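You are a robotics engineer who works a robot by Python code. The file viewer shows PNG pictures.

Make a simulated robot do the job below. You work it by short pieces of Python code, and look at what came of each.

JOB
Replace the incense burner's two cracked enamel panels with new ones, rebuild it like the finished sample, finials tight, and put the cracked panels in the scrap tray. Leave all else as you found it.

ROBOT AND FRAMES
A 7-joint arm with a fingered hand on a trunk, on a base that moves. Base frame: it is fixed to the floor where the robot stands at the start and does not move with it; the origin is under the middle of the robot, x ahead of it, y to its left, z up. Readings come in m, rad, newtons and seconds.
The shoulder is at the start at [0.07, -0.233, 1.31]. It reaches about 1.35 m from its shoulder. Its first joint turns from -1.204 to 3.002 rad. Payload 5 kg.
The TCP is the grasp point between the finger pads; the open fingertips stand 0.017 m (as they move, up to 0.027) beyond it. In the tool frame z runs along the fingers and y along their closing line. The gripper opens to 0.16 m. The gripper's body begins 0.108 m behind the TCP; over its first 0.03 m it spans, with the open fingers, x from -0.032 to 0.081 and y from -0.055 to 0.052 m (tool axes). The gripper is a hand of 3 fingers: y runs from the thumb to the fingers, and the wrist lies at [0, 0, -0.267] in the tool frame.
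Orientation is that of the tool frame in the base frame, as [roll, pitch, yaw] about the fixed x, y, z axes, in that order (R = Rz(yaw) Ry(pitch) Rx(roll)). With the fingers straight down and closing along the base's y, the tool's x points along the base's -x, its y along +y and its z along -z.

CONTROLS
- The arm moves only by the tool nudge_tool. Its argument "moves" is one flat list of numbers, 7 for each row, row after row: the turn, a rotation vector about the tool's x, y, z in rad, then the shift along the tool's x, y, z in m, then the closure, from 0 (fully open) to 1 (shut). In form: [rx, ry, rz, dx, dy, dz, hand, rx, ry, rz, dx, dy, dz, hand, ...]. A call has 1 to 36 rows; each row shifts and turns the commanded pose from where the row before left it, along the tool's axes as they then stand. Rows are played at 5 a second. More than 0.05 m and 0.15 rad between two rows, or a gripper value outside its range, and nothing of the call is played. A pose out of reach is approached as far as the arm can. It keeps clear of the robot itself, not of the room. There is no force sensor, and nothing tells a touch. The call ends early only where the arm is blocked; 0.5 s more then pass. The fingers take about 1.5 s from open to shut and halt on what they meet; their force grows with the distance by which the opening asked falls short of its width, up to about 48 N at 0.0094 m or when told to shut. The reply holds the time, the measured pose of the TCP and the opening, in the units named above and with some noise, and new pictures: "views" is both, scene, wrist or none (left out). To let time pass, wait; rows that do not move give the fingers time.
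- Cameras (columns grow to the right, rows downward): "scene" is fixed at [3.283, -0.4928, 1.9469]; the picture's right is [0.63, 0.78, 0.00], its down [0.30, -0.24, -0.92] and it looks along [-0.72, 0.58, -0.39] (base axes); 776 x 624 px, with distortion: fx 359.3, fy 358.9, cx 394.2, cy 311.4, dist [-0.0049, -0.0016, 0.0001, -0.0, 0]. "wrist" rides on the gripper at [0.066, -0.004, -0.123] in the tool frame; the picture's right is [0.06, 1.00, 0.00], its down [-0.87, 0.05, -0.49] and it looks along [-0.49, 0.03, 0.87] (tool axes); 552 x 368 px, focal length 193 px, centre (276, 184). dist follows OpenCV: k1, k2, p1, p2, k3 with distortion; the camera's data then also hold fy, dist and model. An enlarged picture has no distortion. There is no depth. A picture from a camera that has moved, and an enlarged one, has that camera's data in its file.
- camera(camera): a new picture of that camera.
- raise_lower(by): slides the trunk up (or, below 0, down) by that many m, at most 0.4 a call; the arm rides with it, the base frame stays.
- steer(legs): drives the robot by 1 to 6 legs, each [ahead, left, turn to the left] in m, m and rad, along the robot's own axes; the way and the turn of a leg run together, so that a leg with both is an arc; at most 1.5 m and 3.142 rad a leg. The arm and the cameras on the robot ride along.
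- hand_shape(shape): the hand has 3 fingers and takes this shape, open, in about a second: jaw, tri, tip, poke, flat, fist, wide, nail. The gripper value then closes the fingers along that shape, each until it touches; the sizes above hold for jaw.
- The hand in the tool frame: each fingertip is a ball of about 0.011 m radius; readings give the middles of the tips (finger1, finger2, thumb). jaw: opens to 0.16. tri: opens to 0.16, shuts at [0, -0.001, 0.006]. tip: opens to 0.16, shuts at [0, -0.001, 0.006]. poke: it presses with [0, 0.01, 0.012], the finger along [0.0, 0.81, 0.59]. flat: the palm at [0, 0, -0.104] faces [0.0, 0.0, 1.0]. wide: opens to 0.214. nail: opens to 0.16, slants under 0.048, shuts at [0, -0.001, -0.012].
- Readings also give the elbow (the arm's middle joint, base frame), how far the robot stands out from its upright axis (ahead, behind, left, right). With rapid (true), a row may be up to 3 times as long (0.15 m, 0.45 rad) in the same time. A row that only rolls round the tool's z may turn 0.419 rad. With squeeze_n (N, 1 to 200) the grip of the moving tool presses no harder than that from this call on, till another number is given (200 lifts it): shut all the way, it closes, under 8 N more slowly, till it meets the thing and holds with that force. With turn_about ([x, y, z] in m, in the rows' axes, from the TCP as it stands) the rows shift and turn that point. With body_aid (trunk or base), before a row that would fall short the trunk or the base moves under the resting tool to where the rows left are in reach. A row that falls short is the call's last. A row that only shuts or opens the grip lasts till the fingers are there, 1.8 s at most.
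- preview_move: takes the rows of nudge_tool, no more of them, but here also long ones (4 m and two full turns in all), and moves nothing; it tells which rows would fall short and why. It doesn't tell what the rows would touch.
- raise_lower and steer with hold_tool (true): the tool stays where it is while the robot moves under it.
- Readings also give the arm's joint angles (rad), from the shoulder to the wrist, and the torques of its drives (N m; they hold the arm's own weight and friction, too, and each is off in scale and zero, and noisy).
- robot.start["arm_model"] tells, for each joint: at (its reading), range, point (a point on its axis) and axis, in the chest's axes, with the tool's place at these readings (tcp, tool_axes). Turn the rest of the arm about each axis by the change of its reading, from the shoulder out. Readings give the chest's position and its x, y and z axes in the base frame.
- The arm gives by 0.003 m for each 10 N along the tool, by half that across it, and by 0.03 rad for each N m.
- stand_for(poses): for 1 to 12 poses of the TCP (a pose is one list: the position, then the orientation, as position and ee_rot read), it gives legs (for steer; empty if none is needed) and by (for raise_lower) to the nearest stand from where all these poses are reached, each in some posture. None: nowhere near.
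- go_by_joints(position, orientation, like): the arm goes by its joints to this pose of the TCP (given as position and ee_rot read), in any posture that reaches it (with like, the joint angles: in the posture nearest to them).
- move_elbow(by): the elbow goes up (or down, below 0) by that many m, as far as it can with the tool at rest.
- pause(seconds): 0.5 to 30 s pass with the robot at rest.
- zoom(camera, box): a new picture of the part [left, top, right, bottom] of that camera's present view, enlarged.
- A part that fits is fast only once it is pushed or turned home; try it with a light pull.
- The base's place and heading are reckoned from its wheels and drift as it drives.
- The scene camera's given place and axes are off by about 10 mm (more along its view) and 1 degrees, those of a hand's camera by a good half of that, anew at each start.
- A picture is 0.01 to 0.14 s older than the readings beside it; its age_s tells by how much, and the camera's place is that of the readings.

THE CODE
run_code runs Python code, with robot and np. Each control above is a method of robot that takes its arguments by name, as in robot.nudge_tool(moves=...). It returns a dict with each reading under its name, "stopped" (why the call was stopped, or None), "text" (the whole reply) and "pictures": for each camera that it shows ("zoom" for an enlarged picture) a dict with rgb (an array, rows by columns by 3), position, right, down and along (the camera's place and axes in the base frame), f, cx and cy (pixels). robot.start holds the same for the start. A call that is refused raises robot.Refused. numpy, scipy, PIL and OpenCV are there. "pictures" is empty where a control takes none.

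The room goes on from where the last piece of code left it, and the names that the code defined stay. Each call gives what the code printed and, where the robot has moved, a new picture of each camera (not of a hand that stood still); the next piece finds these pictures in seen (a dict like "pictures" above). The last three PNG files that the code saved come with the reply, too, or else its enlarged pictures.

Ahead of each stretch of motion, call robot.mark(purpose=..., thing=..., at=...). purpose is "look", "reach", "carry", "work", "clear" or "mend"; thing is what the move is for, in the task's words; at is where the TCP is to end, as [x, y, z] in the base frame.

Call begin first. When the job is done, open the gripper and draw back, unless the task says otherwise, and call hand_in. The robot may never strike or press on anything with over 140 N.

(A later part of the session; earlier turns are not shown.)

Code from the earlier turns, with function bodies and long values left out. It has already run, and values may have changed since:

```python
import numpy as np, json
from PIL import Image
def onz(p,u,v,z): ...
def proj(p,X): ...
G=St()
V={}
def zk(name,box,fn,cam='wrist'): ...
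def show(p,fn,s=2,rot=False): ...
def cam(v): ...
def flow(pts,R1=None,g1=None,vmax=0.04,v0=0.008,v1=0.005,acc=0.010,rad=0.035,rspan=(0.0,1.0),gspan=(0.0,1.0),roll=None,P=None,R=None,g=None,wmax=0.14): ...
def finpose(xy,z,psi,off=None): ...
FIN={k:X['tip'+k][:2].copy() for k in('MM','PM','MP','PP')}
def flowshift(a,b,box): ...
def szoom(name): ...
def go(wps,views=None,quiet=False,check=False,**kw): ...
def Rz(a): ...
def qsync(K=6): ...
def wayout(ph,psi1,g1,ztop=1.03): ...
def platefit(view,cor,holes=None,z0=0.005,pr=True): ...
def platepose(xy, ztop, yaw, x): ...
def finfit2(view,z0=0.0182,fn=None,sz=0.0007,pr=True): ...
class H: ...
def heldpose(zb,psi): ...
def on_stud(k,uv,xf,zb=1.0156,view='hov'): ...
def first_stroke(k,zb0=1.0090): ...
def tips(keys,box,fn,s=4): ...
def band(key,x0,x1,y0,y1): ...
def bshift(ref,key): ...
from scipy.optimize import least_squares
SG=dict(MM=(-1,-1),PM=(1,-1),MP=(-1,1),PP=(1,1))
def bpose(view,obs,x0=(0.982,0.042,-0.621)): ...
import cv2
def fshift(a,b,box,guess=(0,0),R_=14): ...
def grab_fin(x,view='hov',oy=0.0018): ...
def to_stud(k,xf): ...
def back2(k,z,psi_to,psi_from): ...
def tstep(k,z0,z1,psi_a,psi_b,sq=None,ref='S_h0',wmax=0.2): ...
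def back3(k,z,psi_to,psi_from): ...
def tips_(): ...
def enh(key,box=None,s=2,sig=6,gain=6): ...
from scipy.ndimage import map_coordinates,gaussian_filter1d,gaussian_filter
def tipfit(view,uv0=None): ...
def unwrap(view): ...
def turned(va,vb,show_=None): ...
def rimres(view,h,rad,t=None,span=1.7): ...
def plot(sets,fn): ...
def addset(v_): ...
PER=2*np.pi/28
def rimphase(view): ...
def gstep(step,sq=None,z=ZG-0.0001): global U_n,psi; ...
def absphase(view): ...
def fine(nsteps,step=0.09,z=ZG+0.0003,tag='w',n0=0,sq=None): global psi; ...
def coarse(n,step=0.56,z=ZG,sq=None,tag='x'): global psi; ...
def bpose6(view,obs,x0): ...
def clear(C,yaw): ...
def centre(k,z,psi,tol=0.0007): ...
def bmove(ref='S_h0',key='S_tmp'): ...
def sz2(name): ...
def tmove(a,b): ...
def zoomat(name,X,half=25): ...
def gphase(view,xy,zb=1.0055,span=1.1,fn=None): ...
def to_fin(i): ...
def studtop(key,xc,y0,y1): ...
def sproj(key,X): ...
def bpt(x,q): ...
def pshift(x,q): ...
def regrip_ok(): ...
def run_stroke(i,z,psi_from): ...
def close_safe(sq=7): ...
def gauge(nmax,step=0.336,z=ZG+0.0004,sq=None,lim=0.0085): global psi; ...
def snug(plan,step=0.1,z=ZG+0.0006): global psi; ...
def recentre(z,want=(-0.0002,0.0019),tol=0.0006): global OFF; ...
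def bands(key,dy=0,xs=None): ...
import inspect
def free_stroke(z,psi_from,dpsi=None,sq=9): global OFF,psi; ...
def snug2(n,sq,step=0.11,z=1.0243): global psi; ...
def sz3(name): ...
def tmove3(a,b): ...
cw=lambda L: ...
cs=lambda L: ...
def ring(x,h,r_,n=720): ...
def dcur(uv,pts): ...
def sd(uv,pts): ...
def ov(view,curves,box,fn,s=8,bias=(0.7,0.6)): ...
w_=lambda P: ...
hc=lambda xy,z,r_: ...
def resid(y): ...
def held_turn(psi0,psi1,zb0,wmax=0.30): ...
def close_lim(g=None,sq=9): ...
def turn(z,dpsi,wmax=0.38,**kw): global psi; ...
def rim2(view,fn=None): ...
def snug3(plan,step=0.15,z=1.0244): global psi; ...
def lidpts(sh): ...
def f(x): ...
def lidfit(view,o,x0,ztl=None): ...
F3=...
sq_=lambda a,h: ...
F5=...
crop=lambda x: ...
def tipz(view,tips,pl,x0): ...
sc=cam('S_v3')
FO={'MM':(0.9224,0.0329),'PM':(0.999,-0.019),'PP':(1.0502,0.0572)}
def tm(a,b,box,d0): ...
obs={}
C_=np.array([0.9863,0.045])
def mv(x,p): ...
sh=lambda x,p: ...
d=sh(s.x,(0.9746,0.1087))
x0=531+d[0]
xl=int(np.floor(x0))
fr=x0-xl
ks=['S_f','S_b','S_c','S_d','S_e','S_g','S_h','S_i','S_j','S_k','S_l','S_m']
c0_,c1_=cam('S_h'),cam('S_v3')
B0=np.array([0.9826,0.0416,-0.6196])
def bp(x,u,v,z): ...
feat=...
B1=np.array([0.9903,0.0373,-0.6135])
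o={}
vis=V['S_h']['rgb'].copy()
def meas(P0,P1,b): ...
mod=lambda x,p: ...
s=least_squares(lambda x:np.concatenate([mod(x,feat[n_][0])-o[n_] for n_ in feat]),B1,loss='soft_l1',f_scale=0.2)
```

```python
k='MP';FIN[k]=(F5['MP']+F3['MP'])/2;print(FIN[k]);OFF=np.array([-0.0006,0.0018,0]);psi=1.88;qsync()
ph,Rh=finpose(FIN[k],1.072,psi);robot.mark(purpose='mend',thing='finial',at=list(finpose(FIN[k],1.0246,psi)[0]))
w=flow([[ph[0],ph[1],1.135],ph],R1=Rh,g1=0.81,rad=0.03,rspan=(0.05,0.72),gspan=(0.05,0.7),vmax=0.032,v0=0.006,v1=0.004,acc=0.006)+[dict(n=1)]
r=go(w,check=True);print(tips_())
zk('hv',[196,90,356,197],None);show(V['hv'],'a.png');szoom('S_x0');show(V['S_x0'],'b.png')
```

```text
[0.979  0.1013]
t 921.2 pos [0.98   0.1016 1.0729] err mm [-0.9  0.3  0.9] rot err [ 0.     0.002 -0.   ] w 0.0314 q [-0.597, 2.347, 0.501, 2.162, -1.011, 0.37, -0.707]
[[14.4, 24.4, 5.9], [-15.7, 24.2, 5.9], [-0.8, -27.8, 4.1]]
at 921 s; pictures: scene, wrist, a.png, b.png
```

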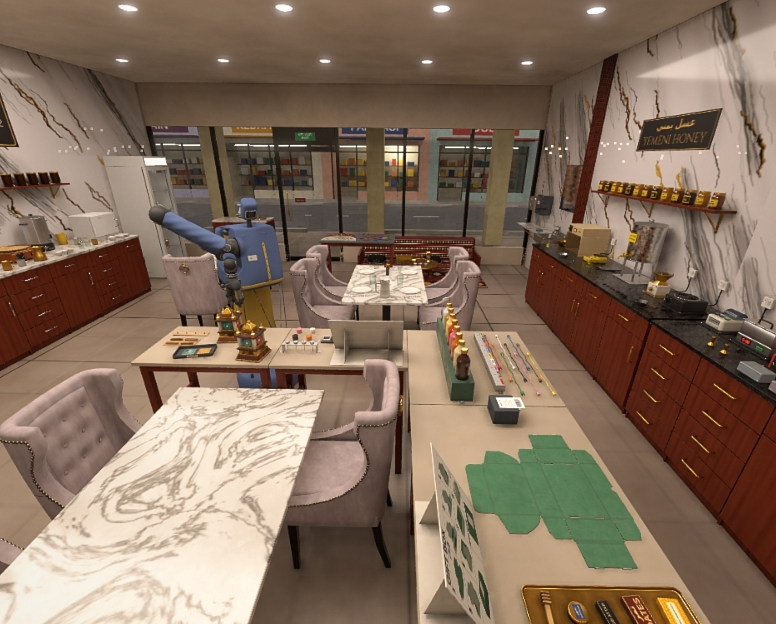

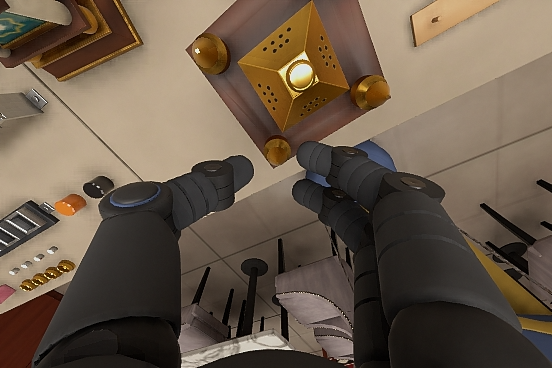

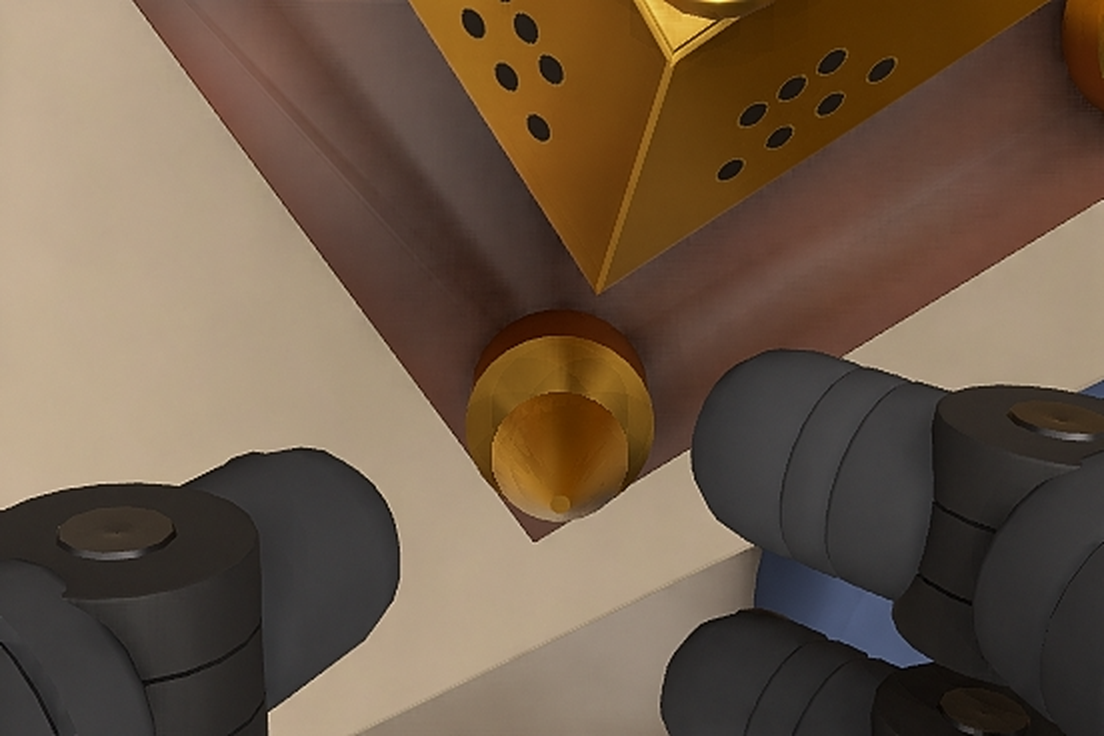

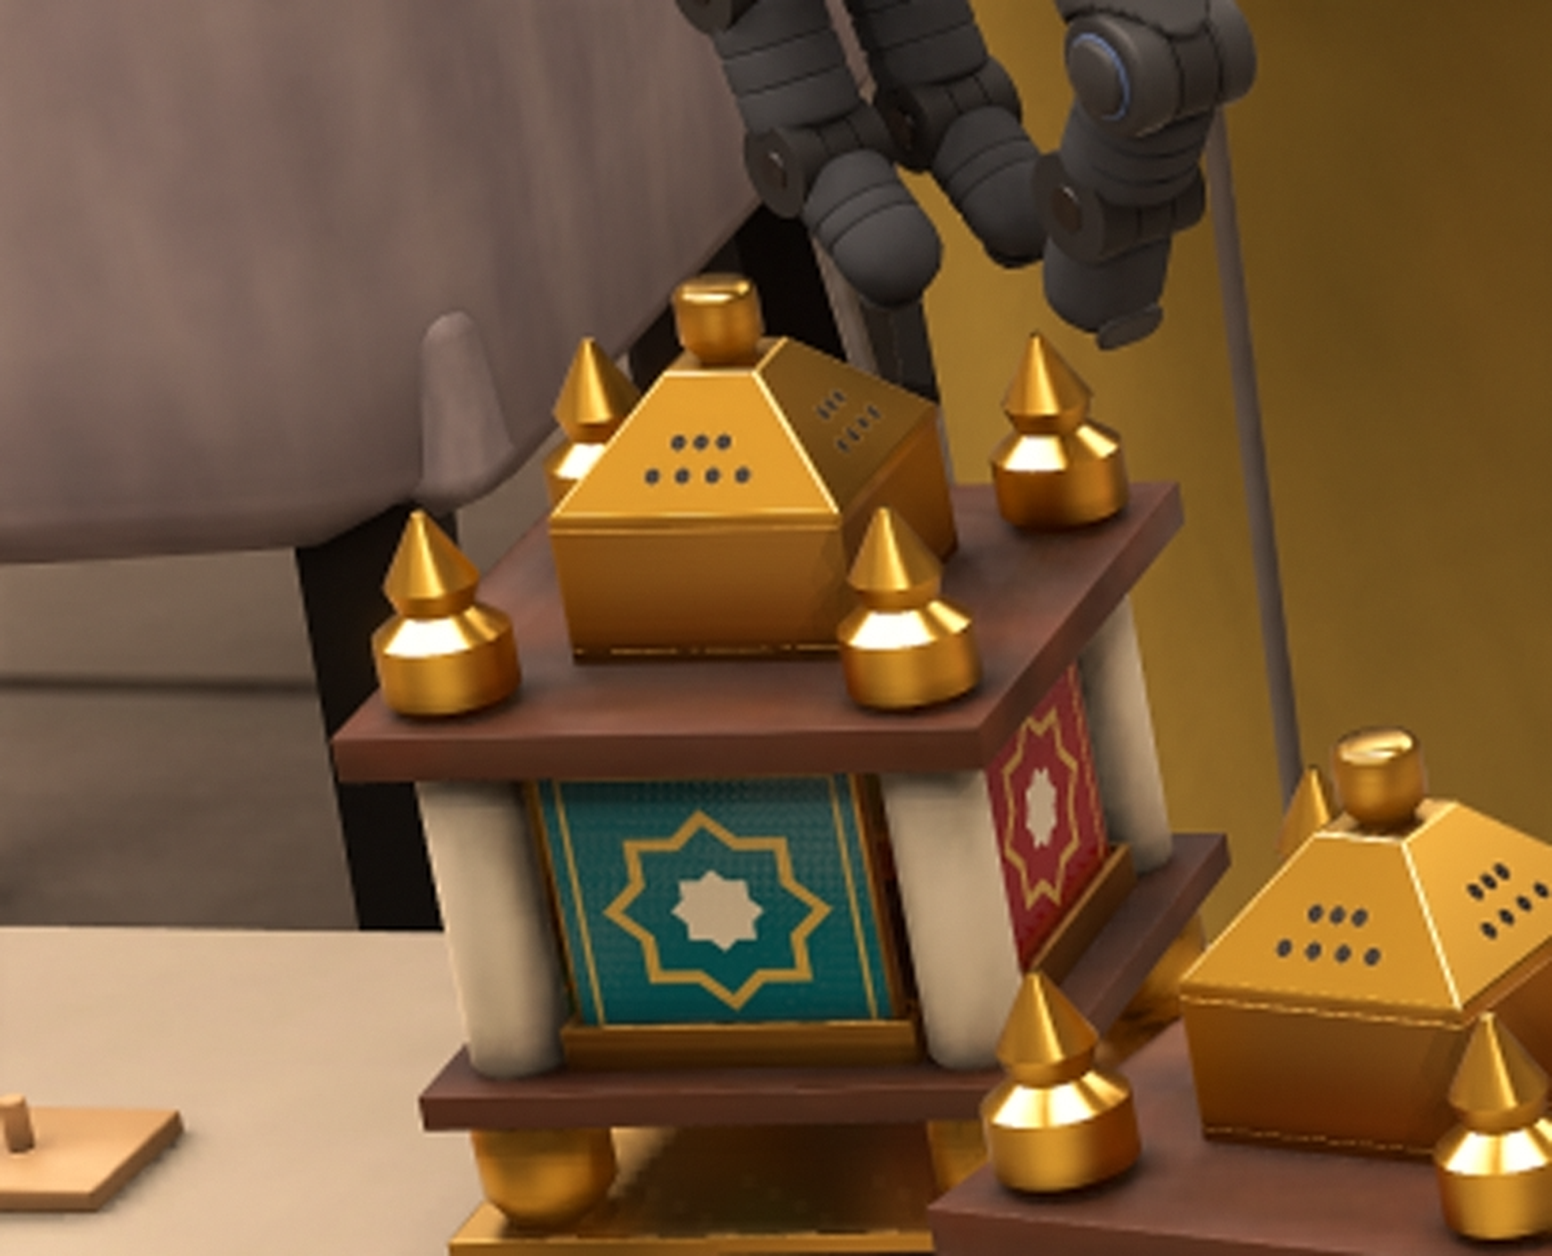

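```python
c=cam('hv');Rt,Pt=c['tool'];tp=onz(c,560/2,504/2,1.0478);print('tip',tp.round(4),'in tool',(Rt.T@(tp-Pt)*1000).round(1),'track',((Pt-G.P)*1000).round(1))
lc=[Rt.T@(onz(c,u/2,v/2,1.0374)-Pt)*1000 for u,v in ((598,295),(408,0),(1050,0))];print('lid corner and edges in tool',[a[:2].round(1) for a in lc])
def lidgap(p):
    a,b,c_=[x[:2] for x in lc];e1=(b-a)/np.linalg.norm(b-a);e2=(c_-a)/np.linalg.norm(c_-a);q=np.array(p)-a
    return round(float(np.hypot(max(0,-q@e1),max(0,-q@e2))),1)
print('gap to finger1 tip, joint, thumb tip',lidgap((15,25))-11,lidgap((15,47))-13,lidgap((0,-27))-12,'closed',lidgap((15,16))-11)
qsync();t_=Rt.T@(tp-Pt);FIN[k]=(G.P+G.R@np.array([t_[0],t_[1],0]))[:2];print(FIN[k])
assert min(lidgap((15,25))-11,lidgap((15,47))-13)>3
pg,Rg=finpose(FIN[k],1.0247,psi)
r=go(flow([pg+[0,0,0.035],pg],R1=Rg,vmax=0.011,v0=0.004,v1=0.002,acc=0.003,rad=0.008)+[dict(n=1)],check=True)
zk('c0',[248,153,308,201],None);q0=rim2('c0');print(q0);szoom('S_h0');show(V['S_h0'],'b.png');zk('tmp',[206,100,356,200],None);show(V['tmp'],'a.png')
```

```text
tip [0.979  0.1024 1.0478] in tool [-1.2  1.3 24.5] track [-0.3  0.3  0.3]
lid corner and edges in tool [array([21.6,  4.3]), array([ 51.8, -18.7]), array([56.3, 50. ])]
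gap to finger1 tip, joint, thumb tip 6.800000000000001 18.1 25.9 closed 1.3000000000000007
[0.9792 0.1019]
t 923.0 pos [0.9807 0.1023 1.0243] err mm [-0.4  0.4 -0.4] rot err [ 0.     0.003 -0.   ] w 0.031 q [-0.672, 2.349, 0.485, 2.164, -0.963, 0.295, -0.698]
(np.float64(0.048), np.float64(1.879219120950956), np.float64(0.16), np.float64(1.51), array([-0.8,  2. ]))
at 923 s; pictures: scene, wrist, b.png, a.png
```

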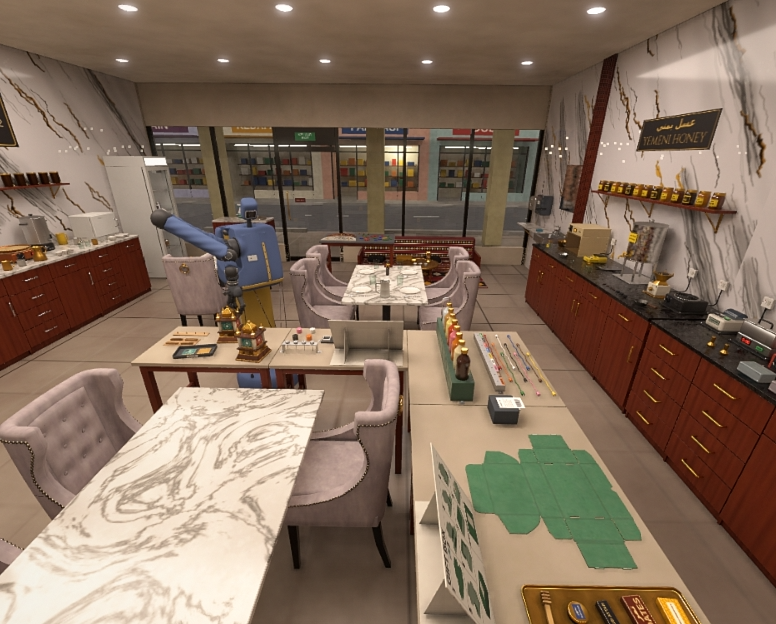

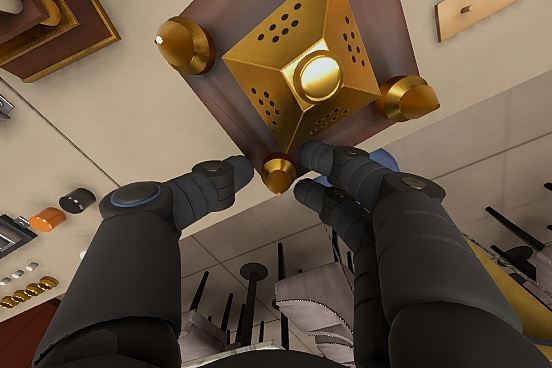

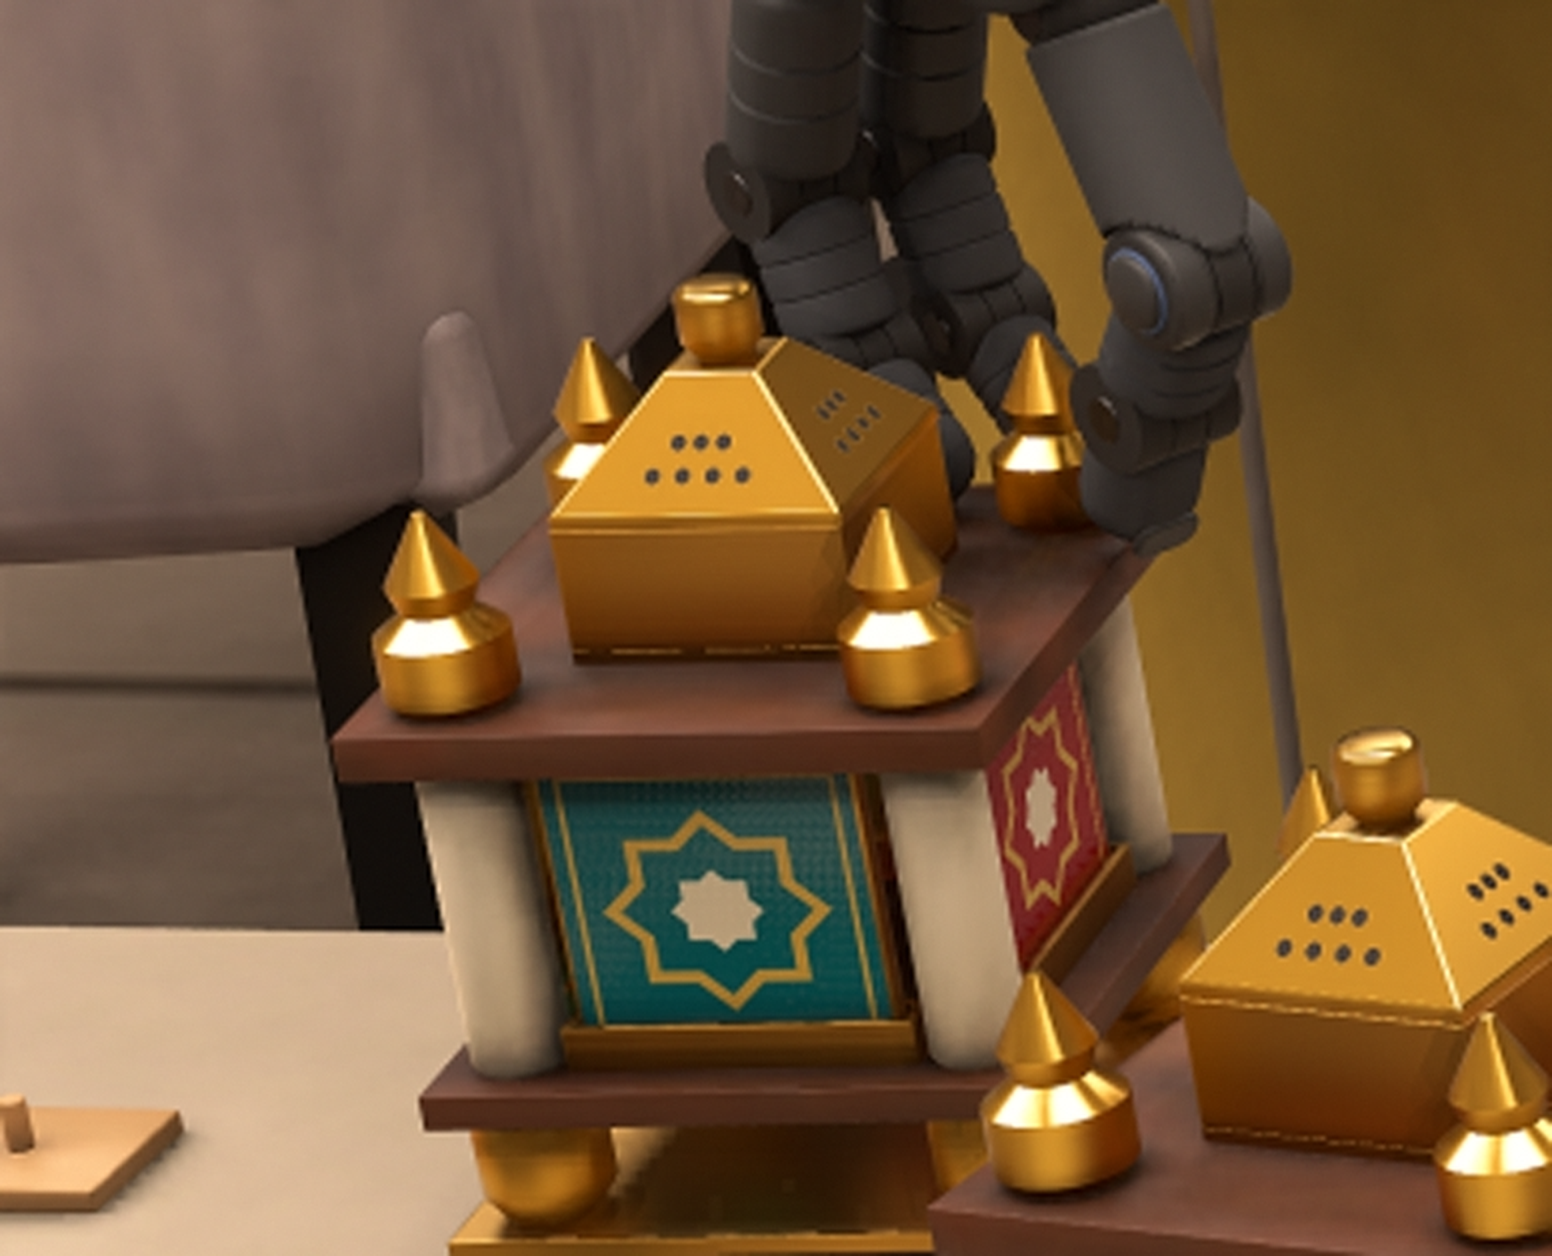

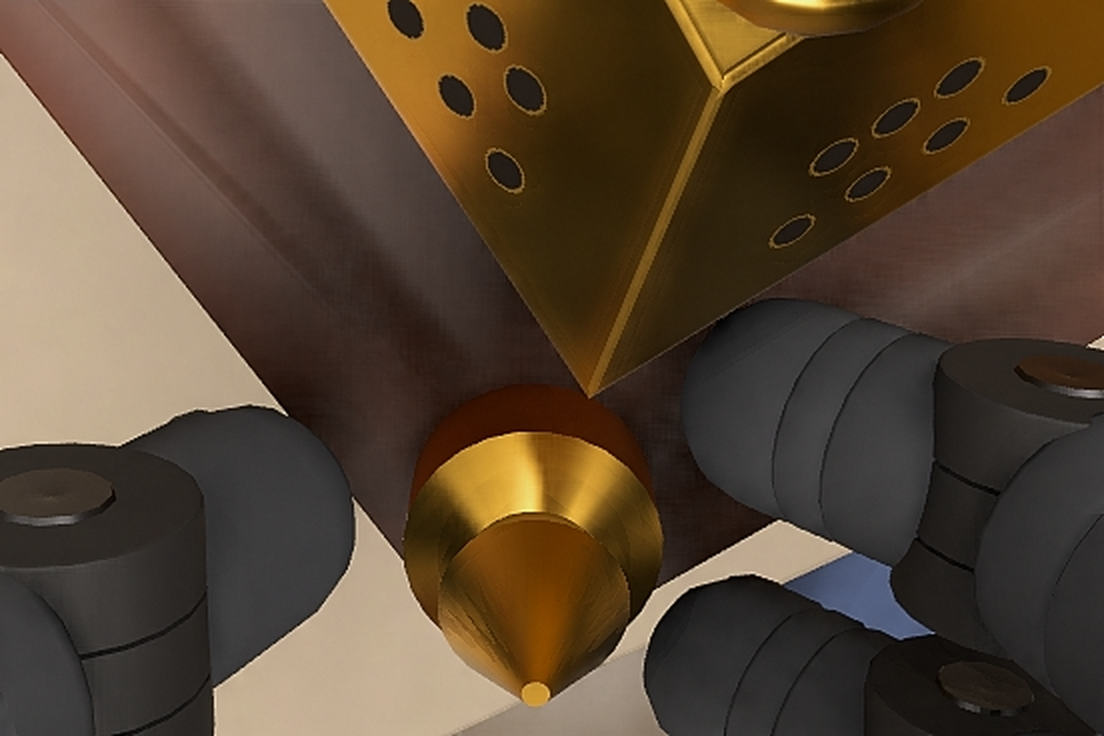

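```python
def snug4(n,step=0.14,z=1.0246,pmin=1.03):
    global psi
    zk('f0',[248,153,308,201],None);q=rim2('f0');a0=q[1]-q[0];tot=0;stuck=0
    for i in range(n):
        if psi-step<pmin: return 'range',tot
        p,R=finpose(FIN[k],z,psi-step);psi-=step;r=go([dict(p=p,R=R,n=1)],quiet=True,rapid=True);f=r['fingertips']
        zk('f1',[248,153,308,201],None);szoom('S_tmp');m,b=bmove();q=rim2('f1');a=q[1]-q[0]
        d=(a-a0+step/2+PER/2)%PER-PER/2-step/2;a0=a;tot+=d;ls=flowshift(V['S_h0'],V['S_tmp'],(305,190,410,255))
        print('psi %.2f finial %+.3f sum %+.3f'%(psi,d,tot),q[2:],'fingers',[round(u[1]*1000,1) for u in f],'err',((np.array(r['position'])-G.P)*1000).round(1),'tq',r['joint torques'][6],'burner %.2f'%m,'lid',ls)
        if m>4: return 'burner',tot
        if min(f[0][1],f[1][1])<0.011: return 'grip',tot
        stuck=stuck+1 if (d>-0.025 and r['joint torques'][6]>0.45) else 0
        if stuck>=2: return 'stuck',tot
    return 'more',tot
robot.mark(purpose='work',thing='finial',at=[*FIN[k],1.0246])
close_lim(0.975,28);f=tips_();assert min(f[0][1],f[1][1])>12
OFF=np.array([0.0004,0.0022,0])
print(snug4(6),psi);show(V['S_tmp'],'b.png');zk('tmp',[206,100,356,200],None);show(V['tmp'],'a.png')
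```

```text
closed [[15.0, 11.1, 4.7], [-15.2, 13.9, 5.6], [-0.1, -15.9, 3.7]]
Traceback (most recent call last):
  File "code262", line 16, in <module>
    close_lim(0.975,28);f=tips_();assert min(f[0][1],f[1][1])>12
                                         ^^^^^^^^^^^^^^^^^^^^^^^
AssertionError
at 924 s; pictures: scene, wrist
```

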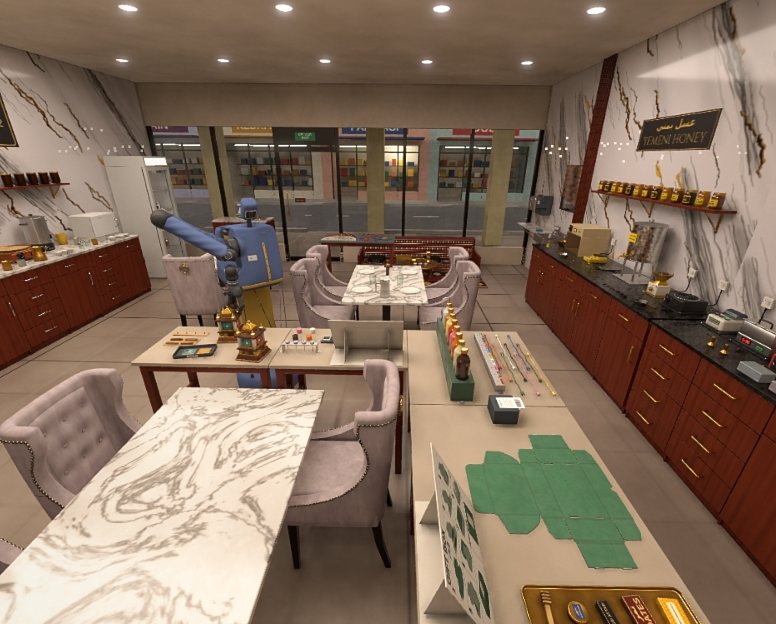

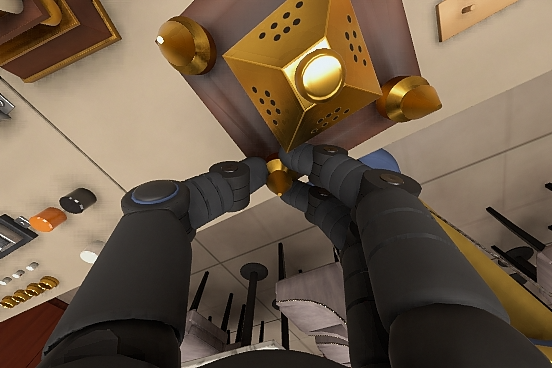

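```python
zk('c1',[248,153,308,201],None);print(q0,rim2('c1'));szoom('S_tmp');print(bmove(),flowshift(V['S_h0'],V['S_tmp'],(305,190,410,255)),G.last['joint torques'],(np.array(G.last['position'])-G.P)*1000)
show(V['S_tmp'],'b.png');zk('tmp',[206,100,356,200],None);show(V['tmp'],'a.png')
```

```text
(np.float64(0.048), np.float64(1.879219120950956), np.float64(0.16), np.float64(1.51), array([-0.8,  2. ])) (np.float64(0.033), np.float64(1.8791766436090027), np.float64(0.29), np.float64(1.43), array([-0.8,  2.9]))
(np.float64(0.022360679774997897), [(-0.0, -0.01), (0.0, 0.01), (-0.02, 0.01)]) (np.float64(-0.04), np.float64(-0.11), 1.0) [32.99, 19.41, 13.87, -4.73, -0.77, 0.0, 0.0] [ 1.141  -0.8044  0.2   ]
at 924 s; pictures: b.png, a.png
```

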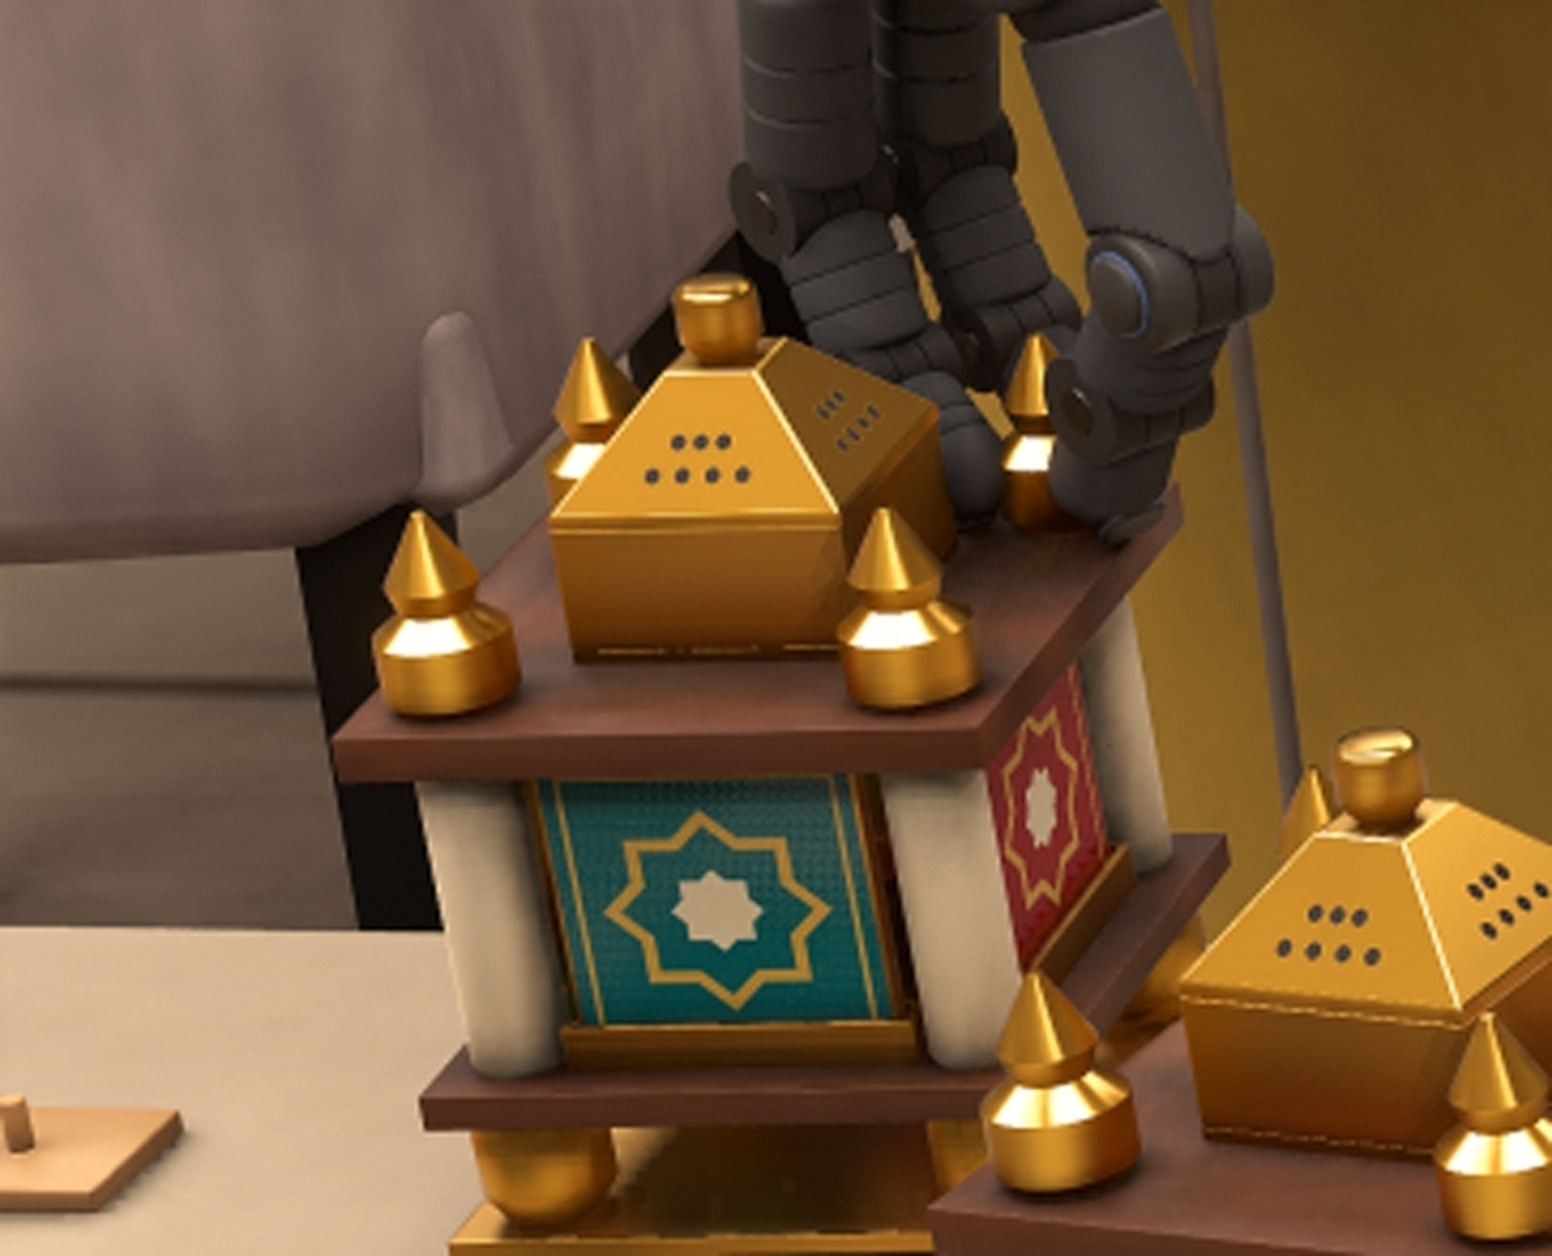

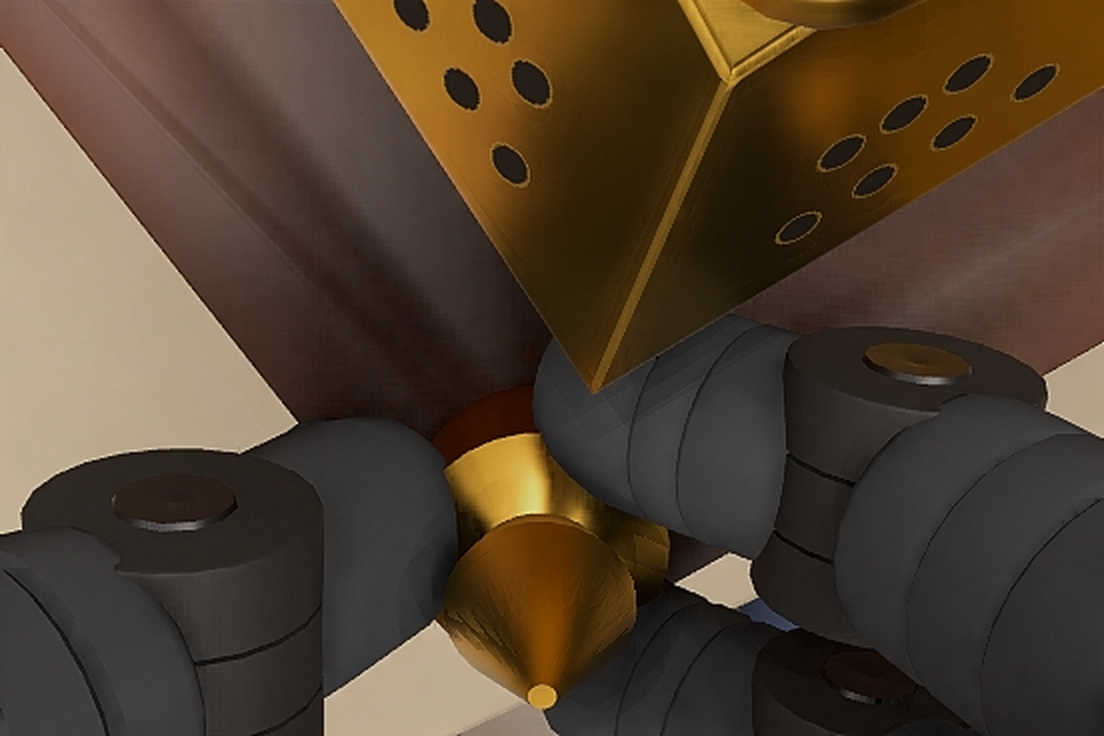

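```python
exec(inspect.getsource(snug4).replace('<0.011','<0.0095'))
OFF=np.array([-0.0002,0.0025,0])
robot.mark(purpose='work',thing='finial',at=[*FIN[k],1.0246])
print(snug4(6),psi);show(V['S_tmp'],'b.png');zk('tmp',[206,100,356,200],None);show(V['tmp'],'a.png')
```

```text
psi 1.74 finial -0.039 sum -0.039 (np.float64(0.39), np.float64(1.67), array([-1.4,  3.2])) fingers [11.1, 13.9, -15.6] err [ 0.1 -1.1 -0.8] tq 0.33 burner 0.03 lid (np.float64(-1.22), np.float64(0.36), 0.98)
psi 1.60 finial -0.014 sum -0.053 (np.float64(1.04), np.float64(1.92), array([-1.8,  3.5])) fingers [9.3, 14.0, -15.6] err [ 0.1 -2.4 -0.6] tq 0.5 burner 0.04 lid (np.float64(-1.21), np.float64(0.34), 0.98)
('grip', np.float64(-0.05347379488484316)) 1.5999999999999996
at 925 s; pictures: scene, wrist, b.png, a.png
```

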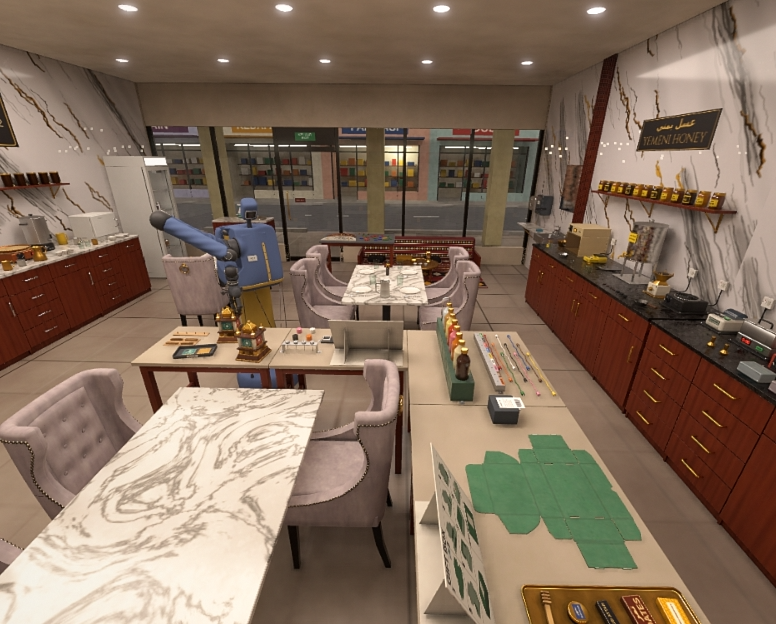

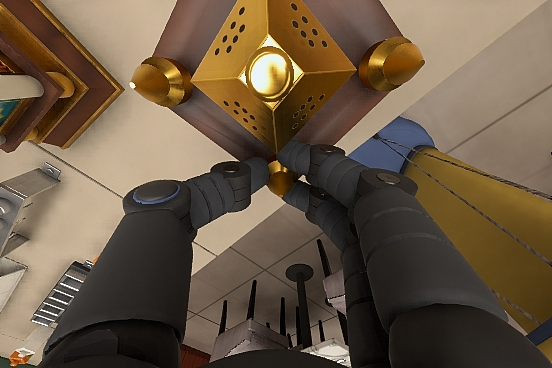

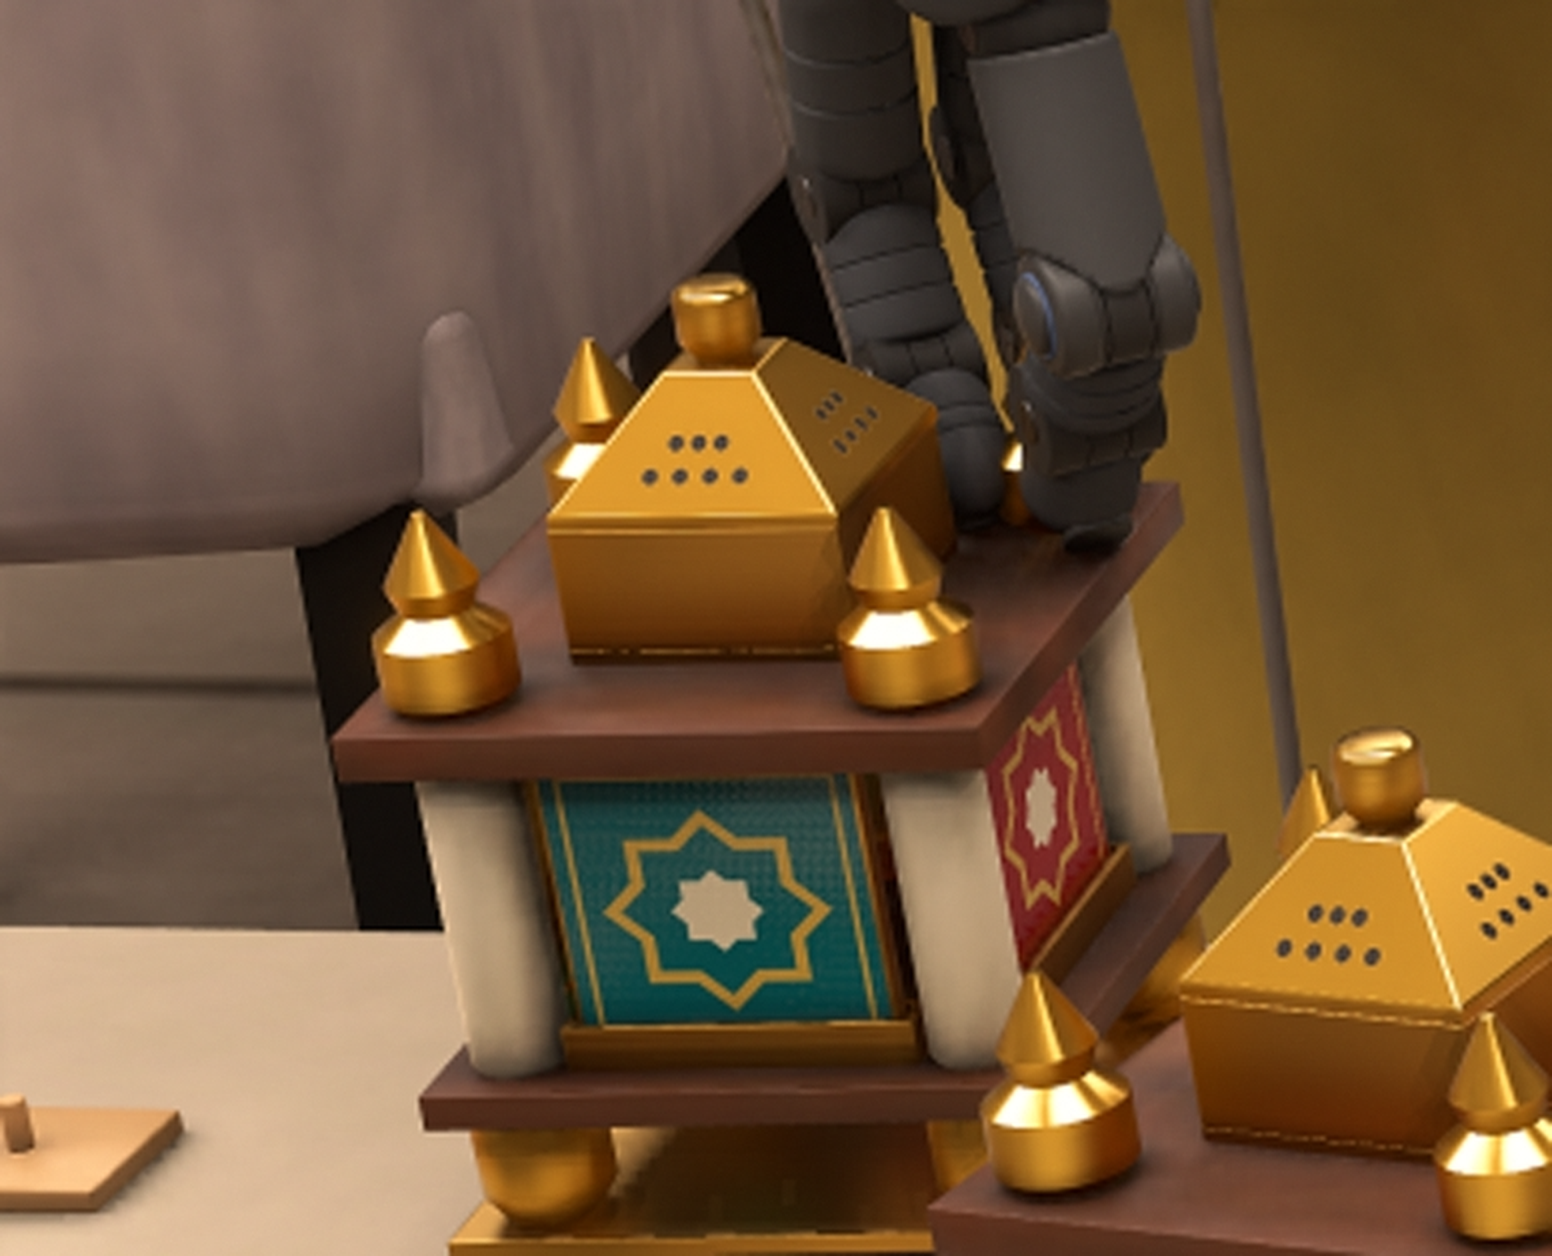

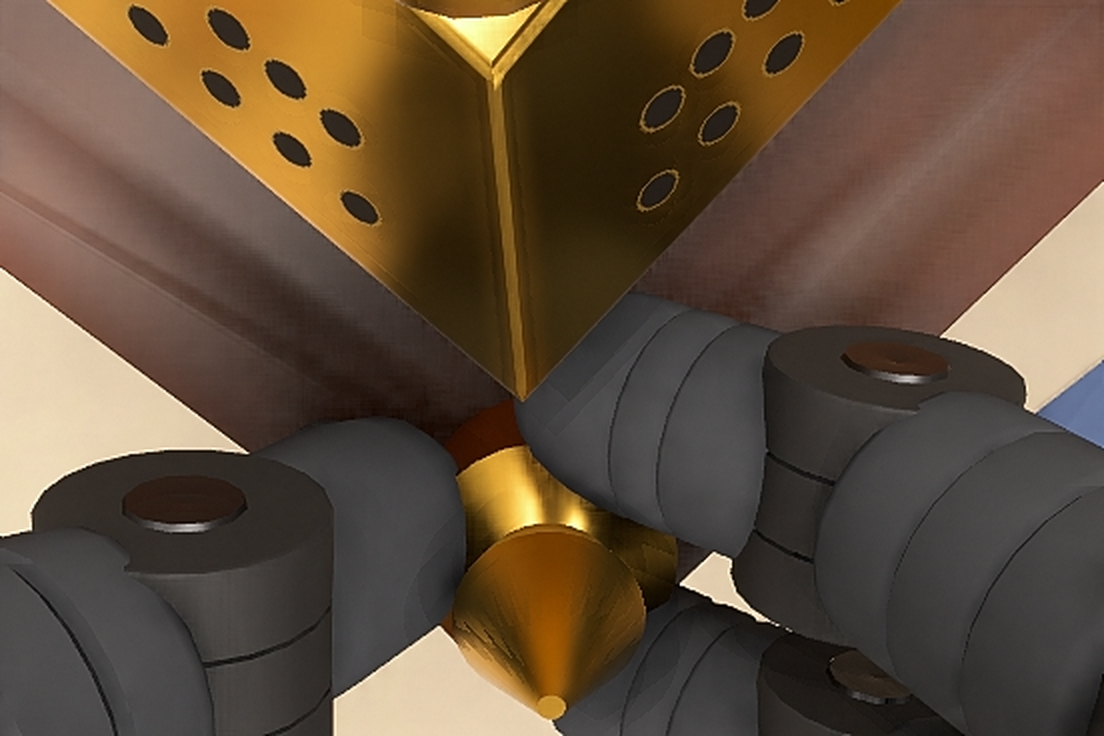

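```python
robot.mark(purpose='clear',thing='finial',at=[*FIN[k],1.14])
OFF=np.array([-0.0008,0.0026,0]);psi=1.72;p,R=finpose(FIN[k],1.0248,psi)
r=go([dict(p=p,R=R,n=1)]);print(tips_(),r['joint torques'])
r=go([dict(g=0.81,n=1)]);print(tips_(),r['joint torques'])
zk('c2',[248,153,308,201],None);q2=rim2('c2');print(q0,q2,'net turn mod facet',round(((q2[1]-q2[0])-(q0[1]-q0[0])+0.17)%PER-0.17,3))
szoom('S_tmp');print(bmove(),flowshift(V['S_h0'],V['S_tmp'],(305,190,410,255)));show(V['S_tmp'],'b.png');zk('tmp',[206,100,356,200],None);show(V['tmp'],'a.png')
```

```text
t 926.1 pos [0.9834 0.1    1.0234] err mm [ 1.5 -1.5 -1.4] rot err [-0.006  0.001  0.002] w 0.0087 q [-0.677, 2.346, 0.499, 2.164, -0.979, 0.288, -0.538]
[[15.6, 11.0, 5.3], [-14.6, 13.0, 4.8], [0.6, -15.6, 4.2]] [34.13, 19.53, 13.19, -3.59, -0.02, 0.91, 0.2]
t 927.6 pos [0.9816 0.1011 1.0237] err mm [-0.3 -0.4 -1.1] rot err [-0.003 -0.001 -0.001] w 0.0306 q [-0.675, 2.344, 0.497, 2.164, -0.979, 0.29, -0.536]
[[15.4, 27.0, 6.8], [-15.3, 26.1, 6.1], [-0.5, -27.8, 5.6]] [33.05, 20.43, 12.67, -4.35, 0.01, -0.43, -0.04]
(np.float64(0.048), np.float64(1.879219120950956), np.float64(0.16), np.float64(1.51), array([-0.8,  2. ])) (np.float64(0.135), np.float64(1.718740105042581), np.float64(0.19), np.float64(1.53), array([-0.4,  2.3])) net turn mod facet -0.023
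(np.float64(0.03), [(-0.02, -0.01), (0.0, 0.0), (-0.03, 0.0)]) (np.float64(-1.16), np.float64(0.47), 0.98)
at 928 s; pictures: scene, wrist, b.png, a.png
```

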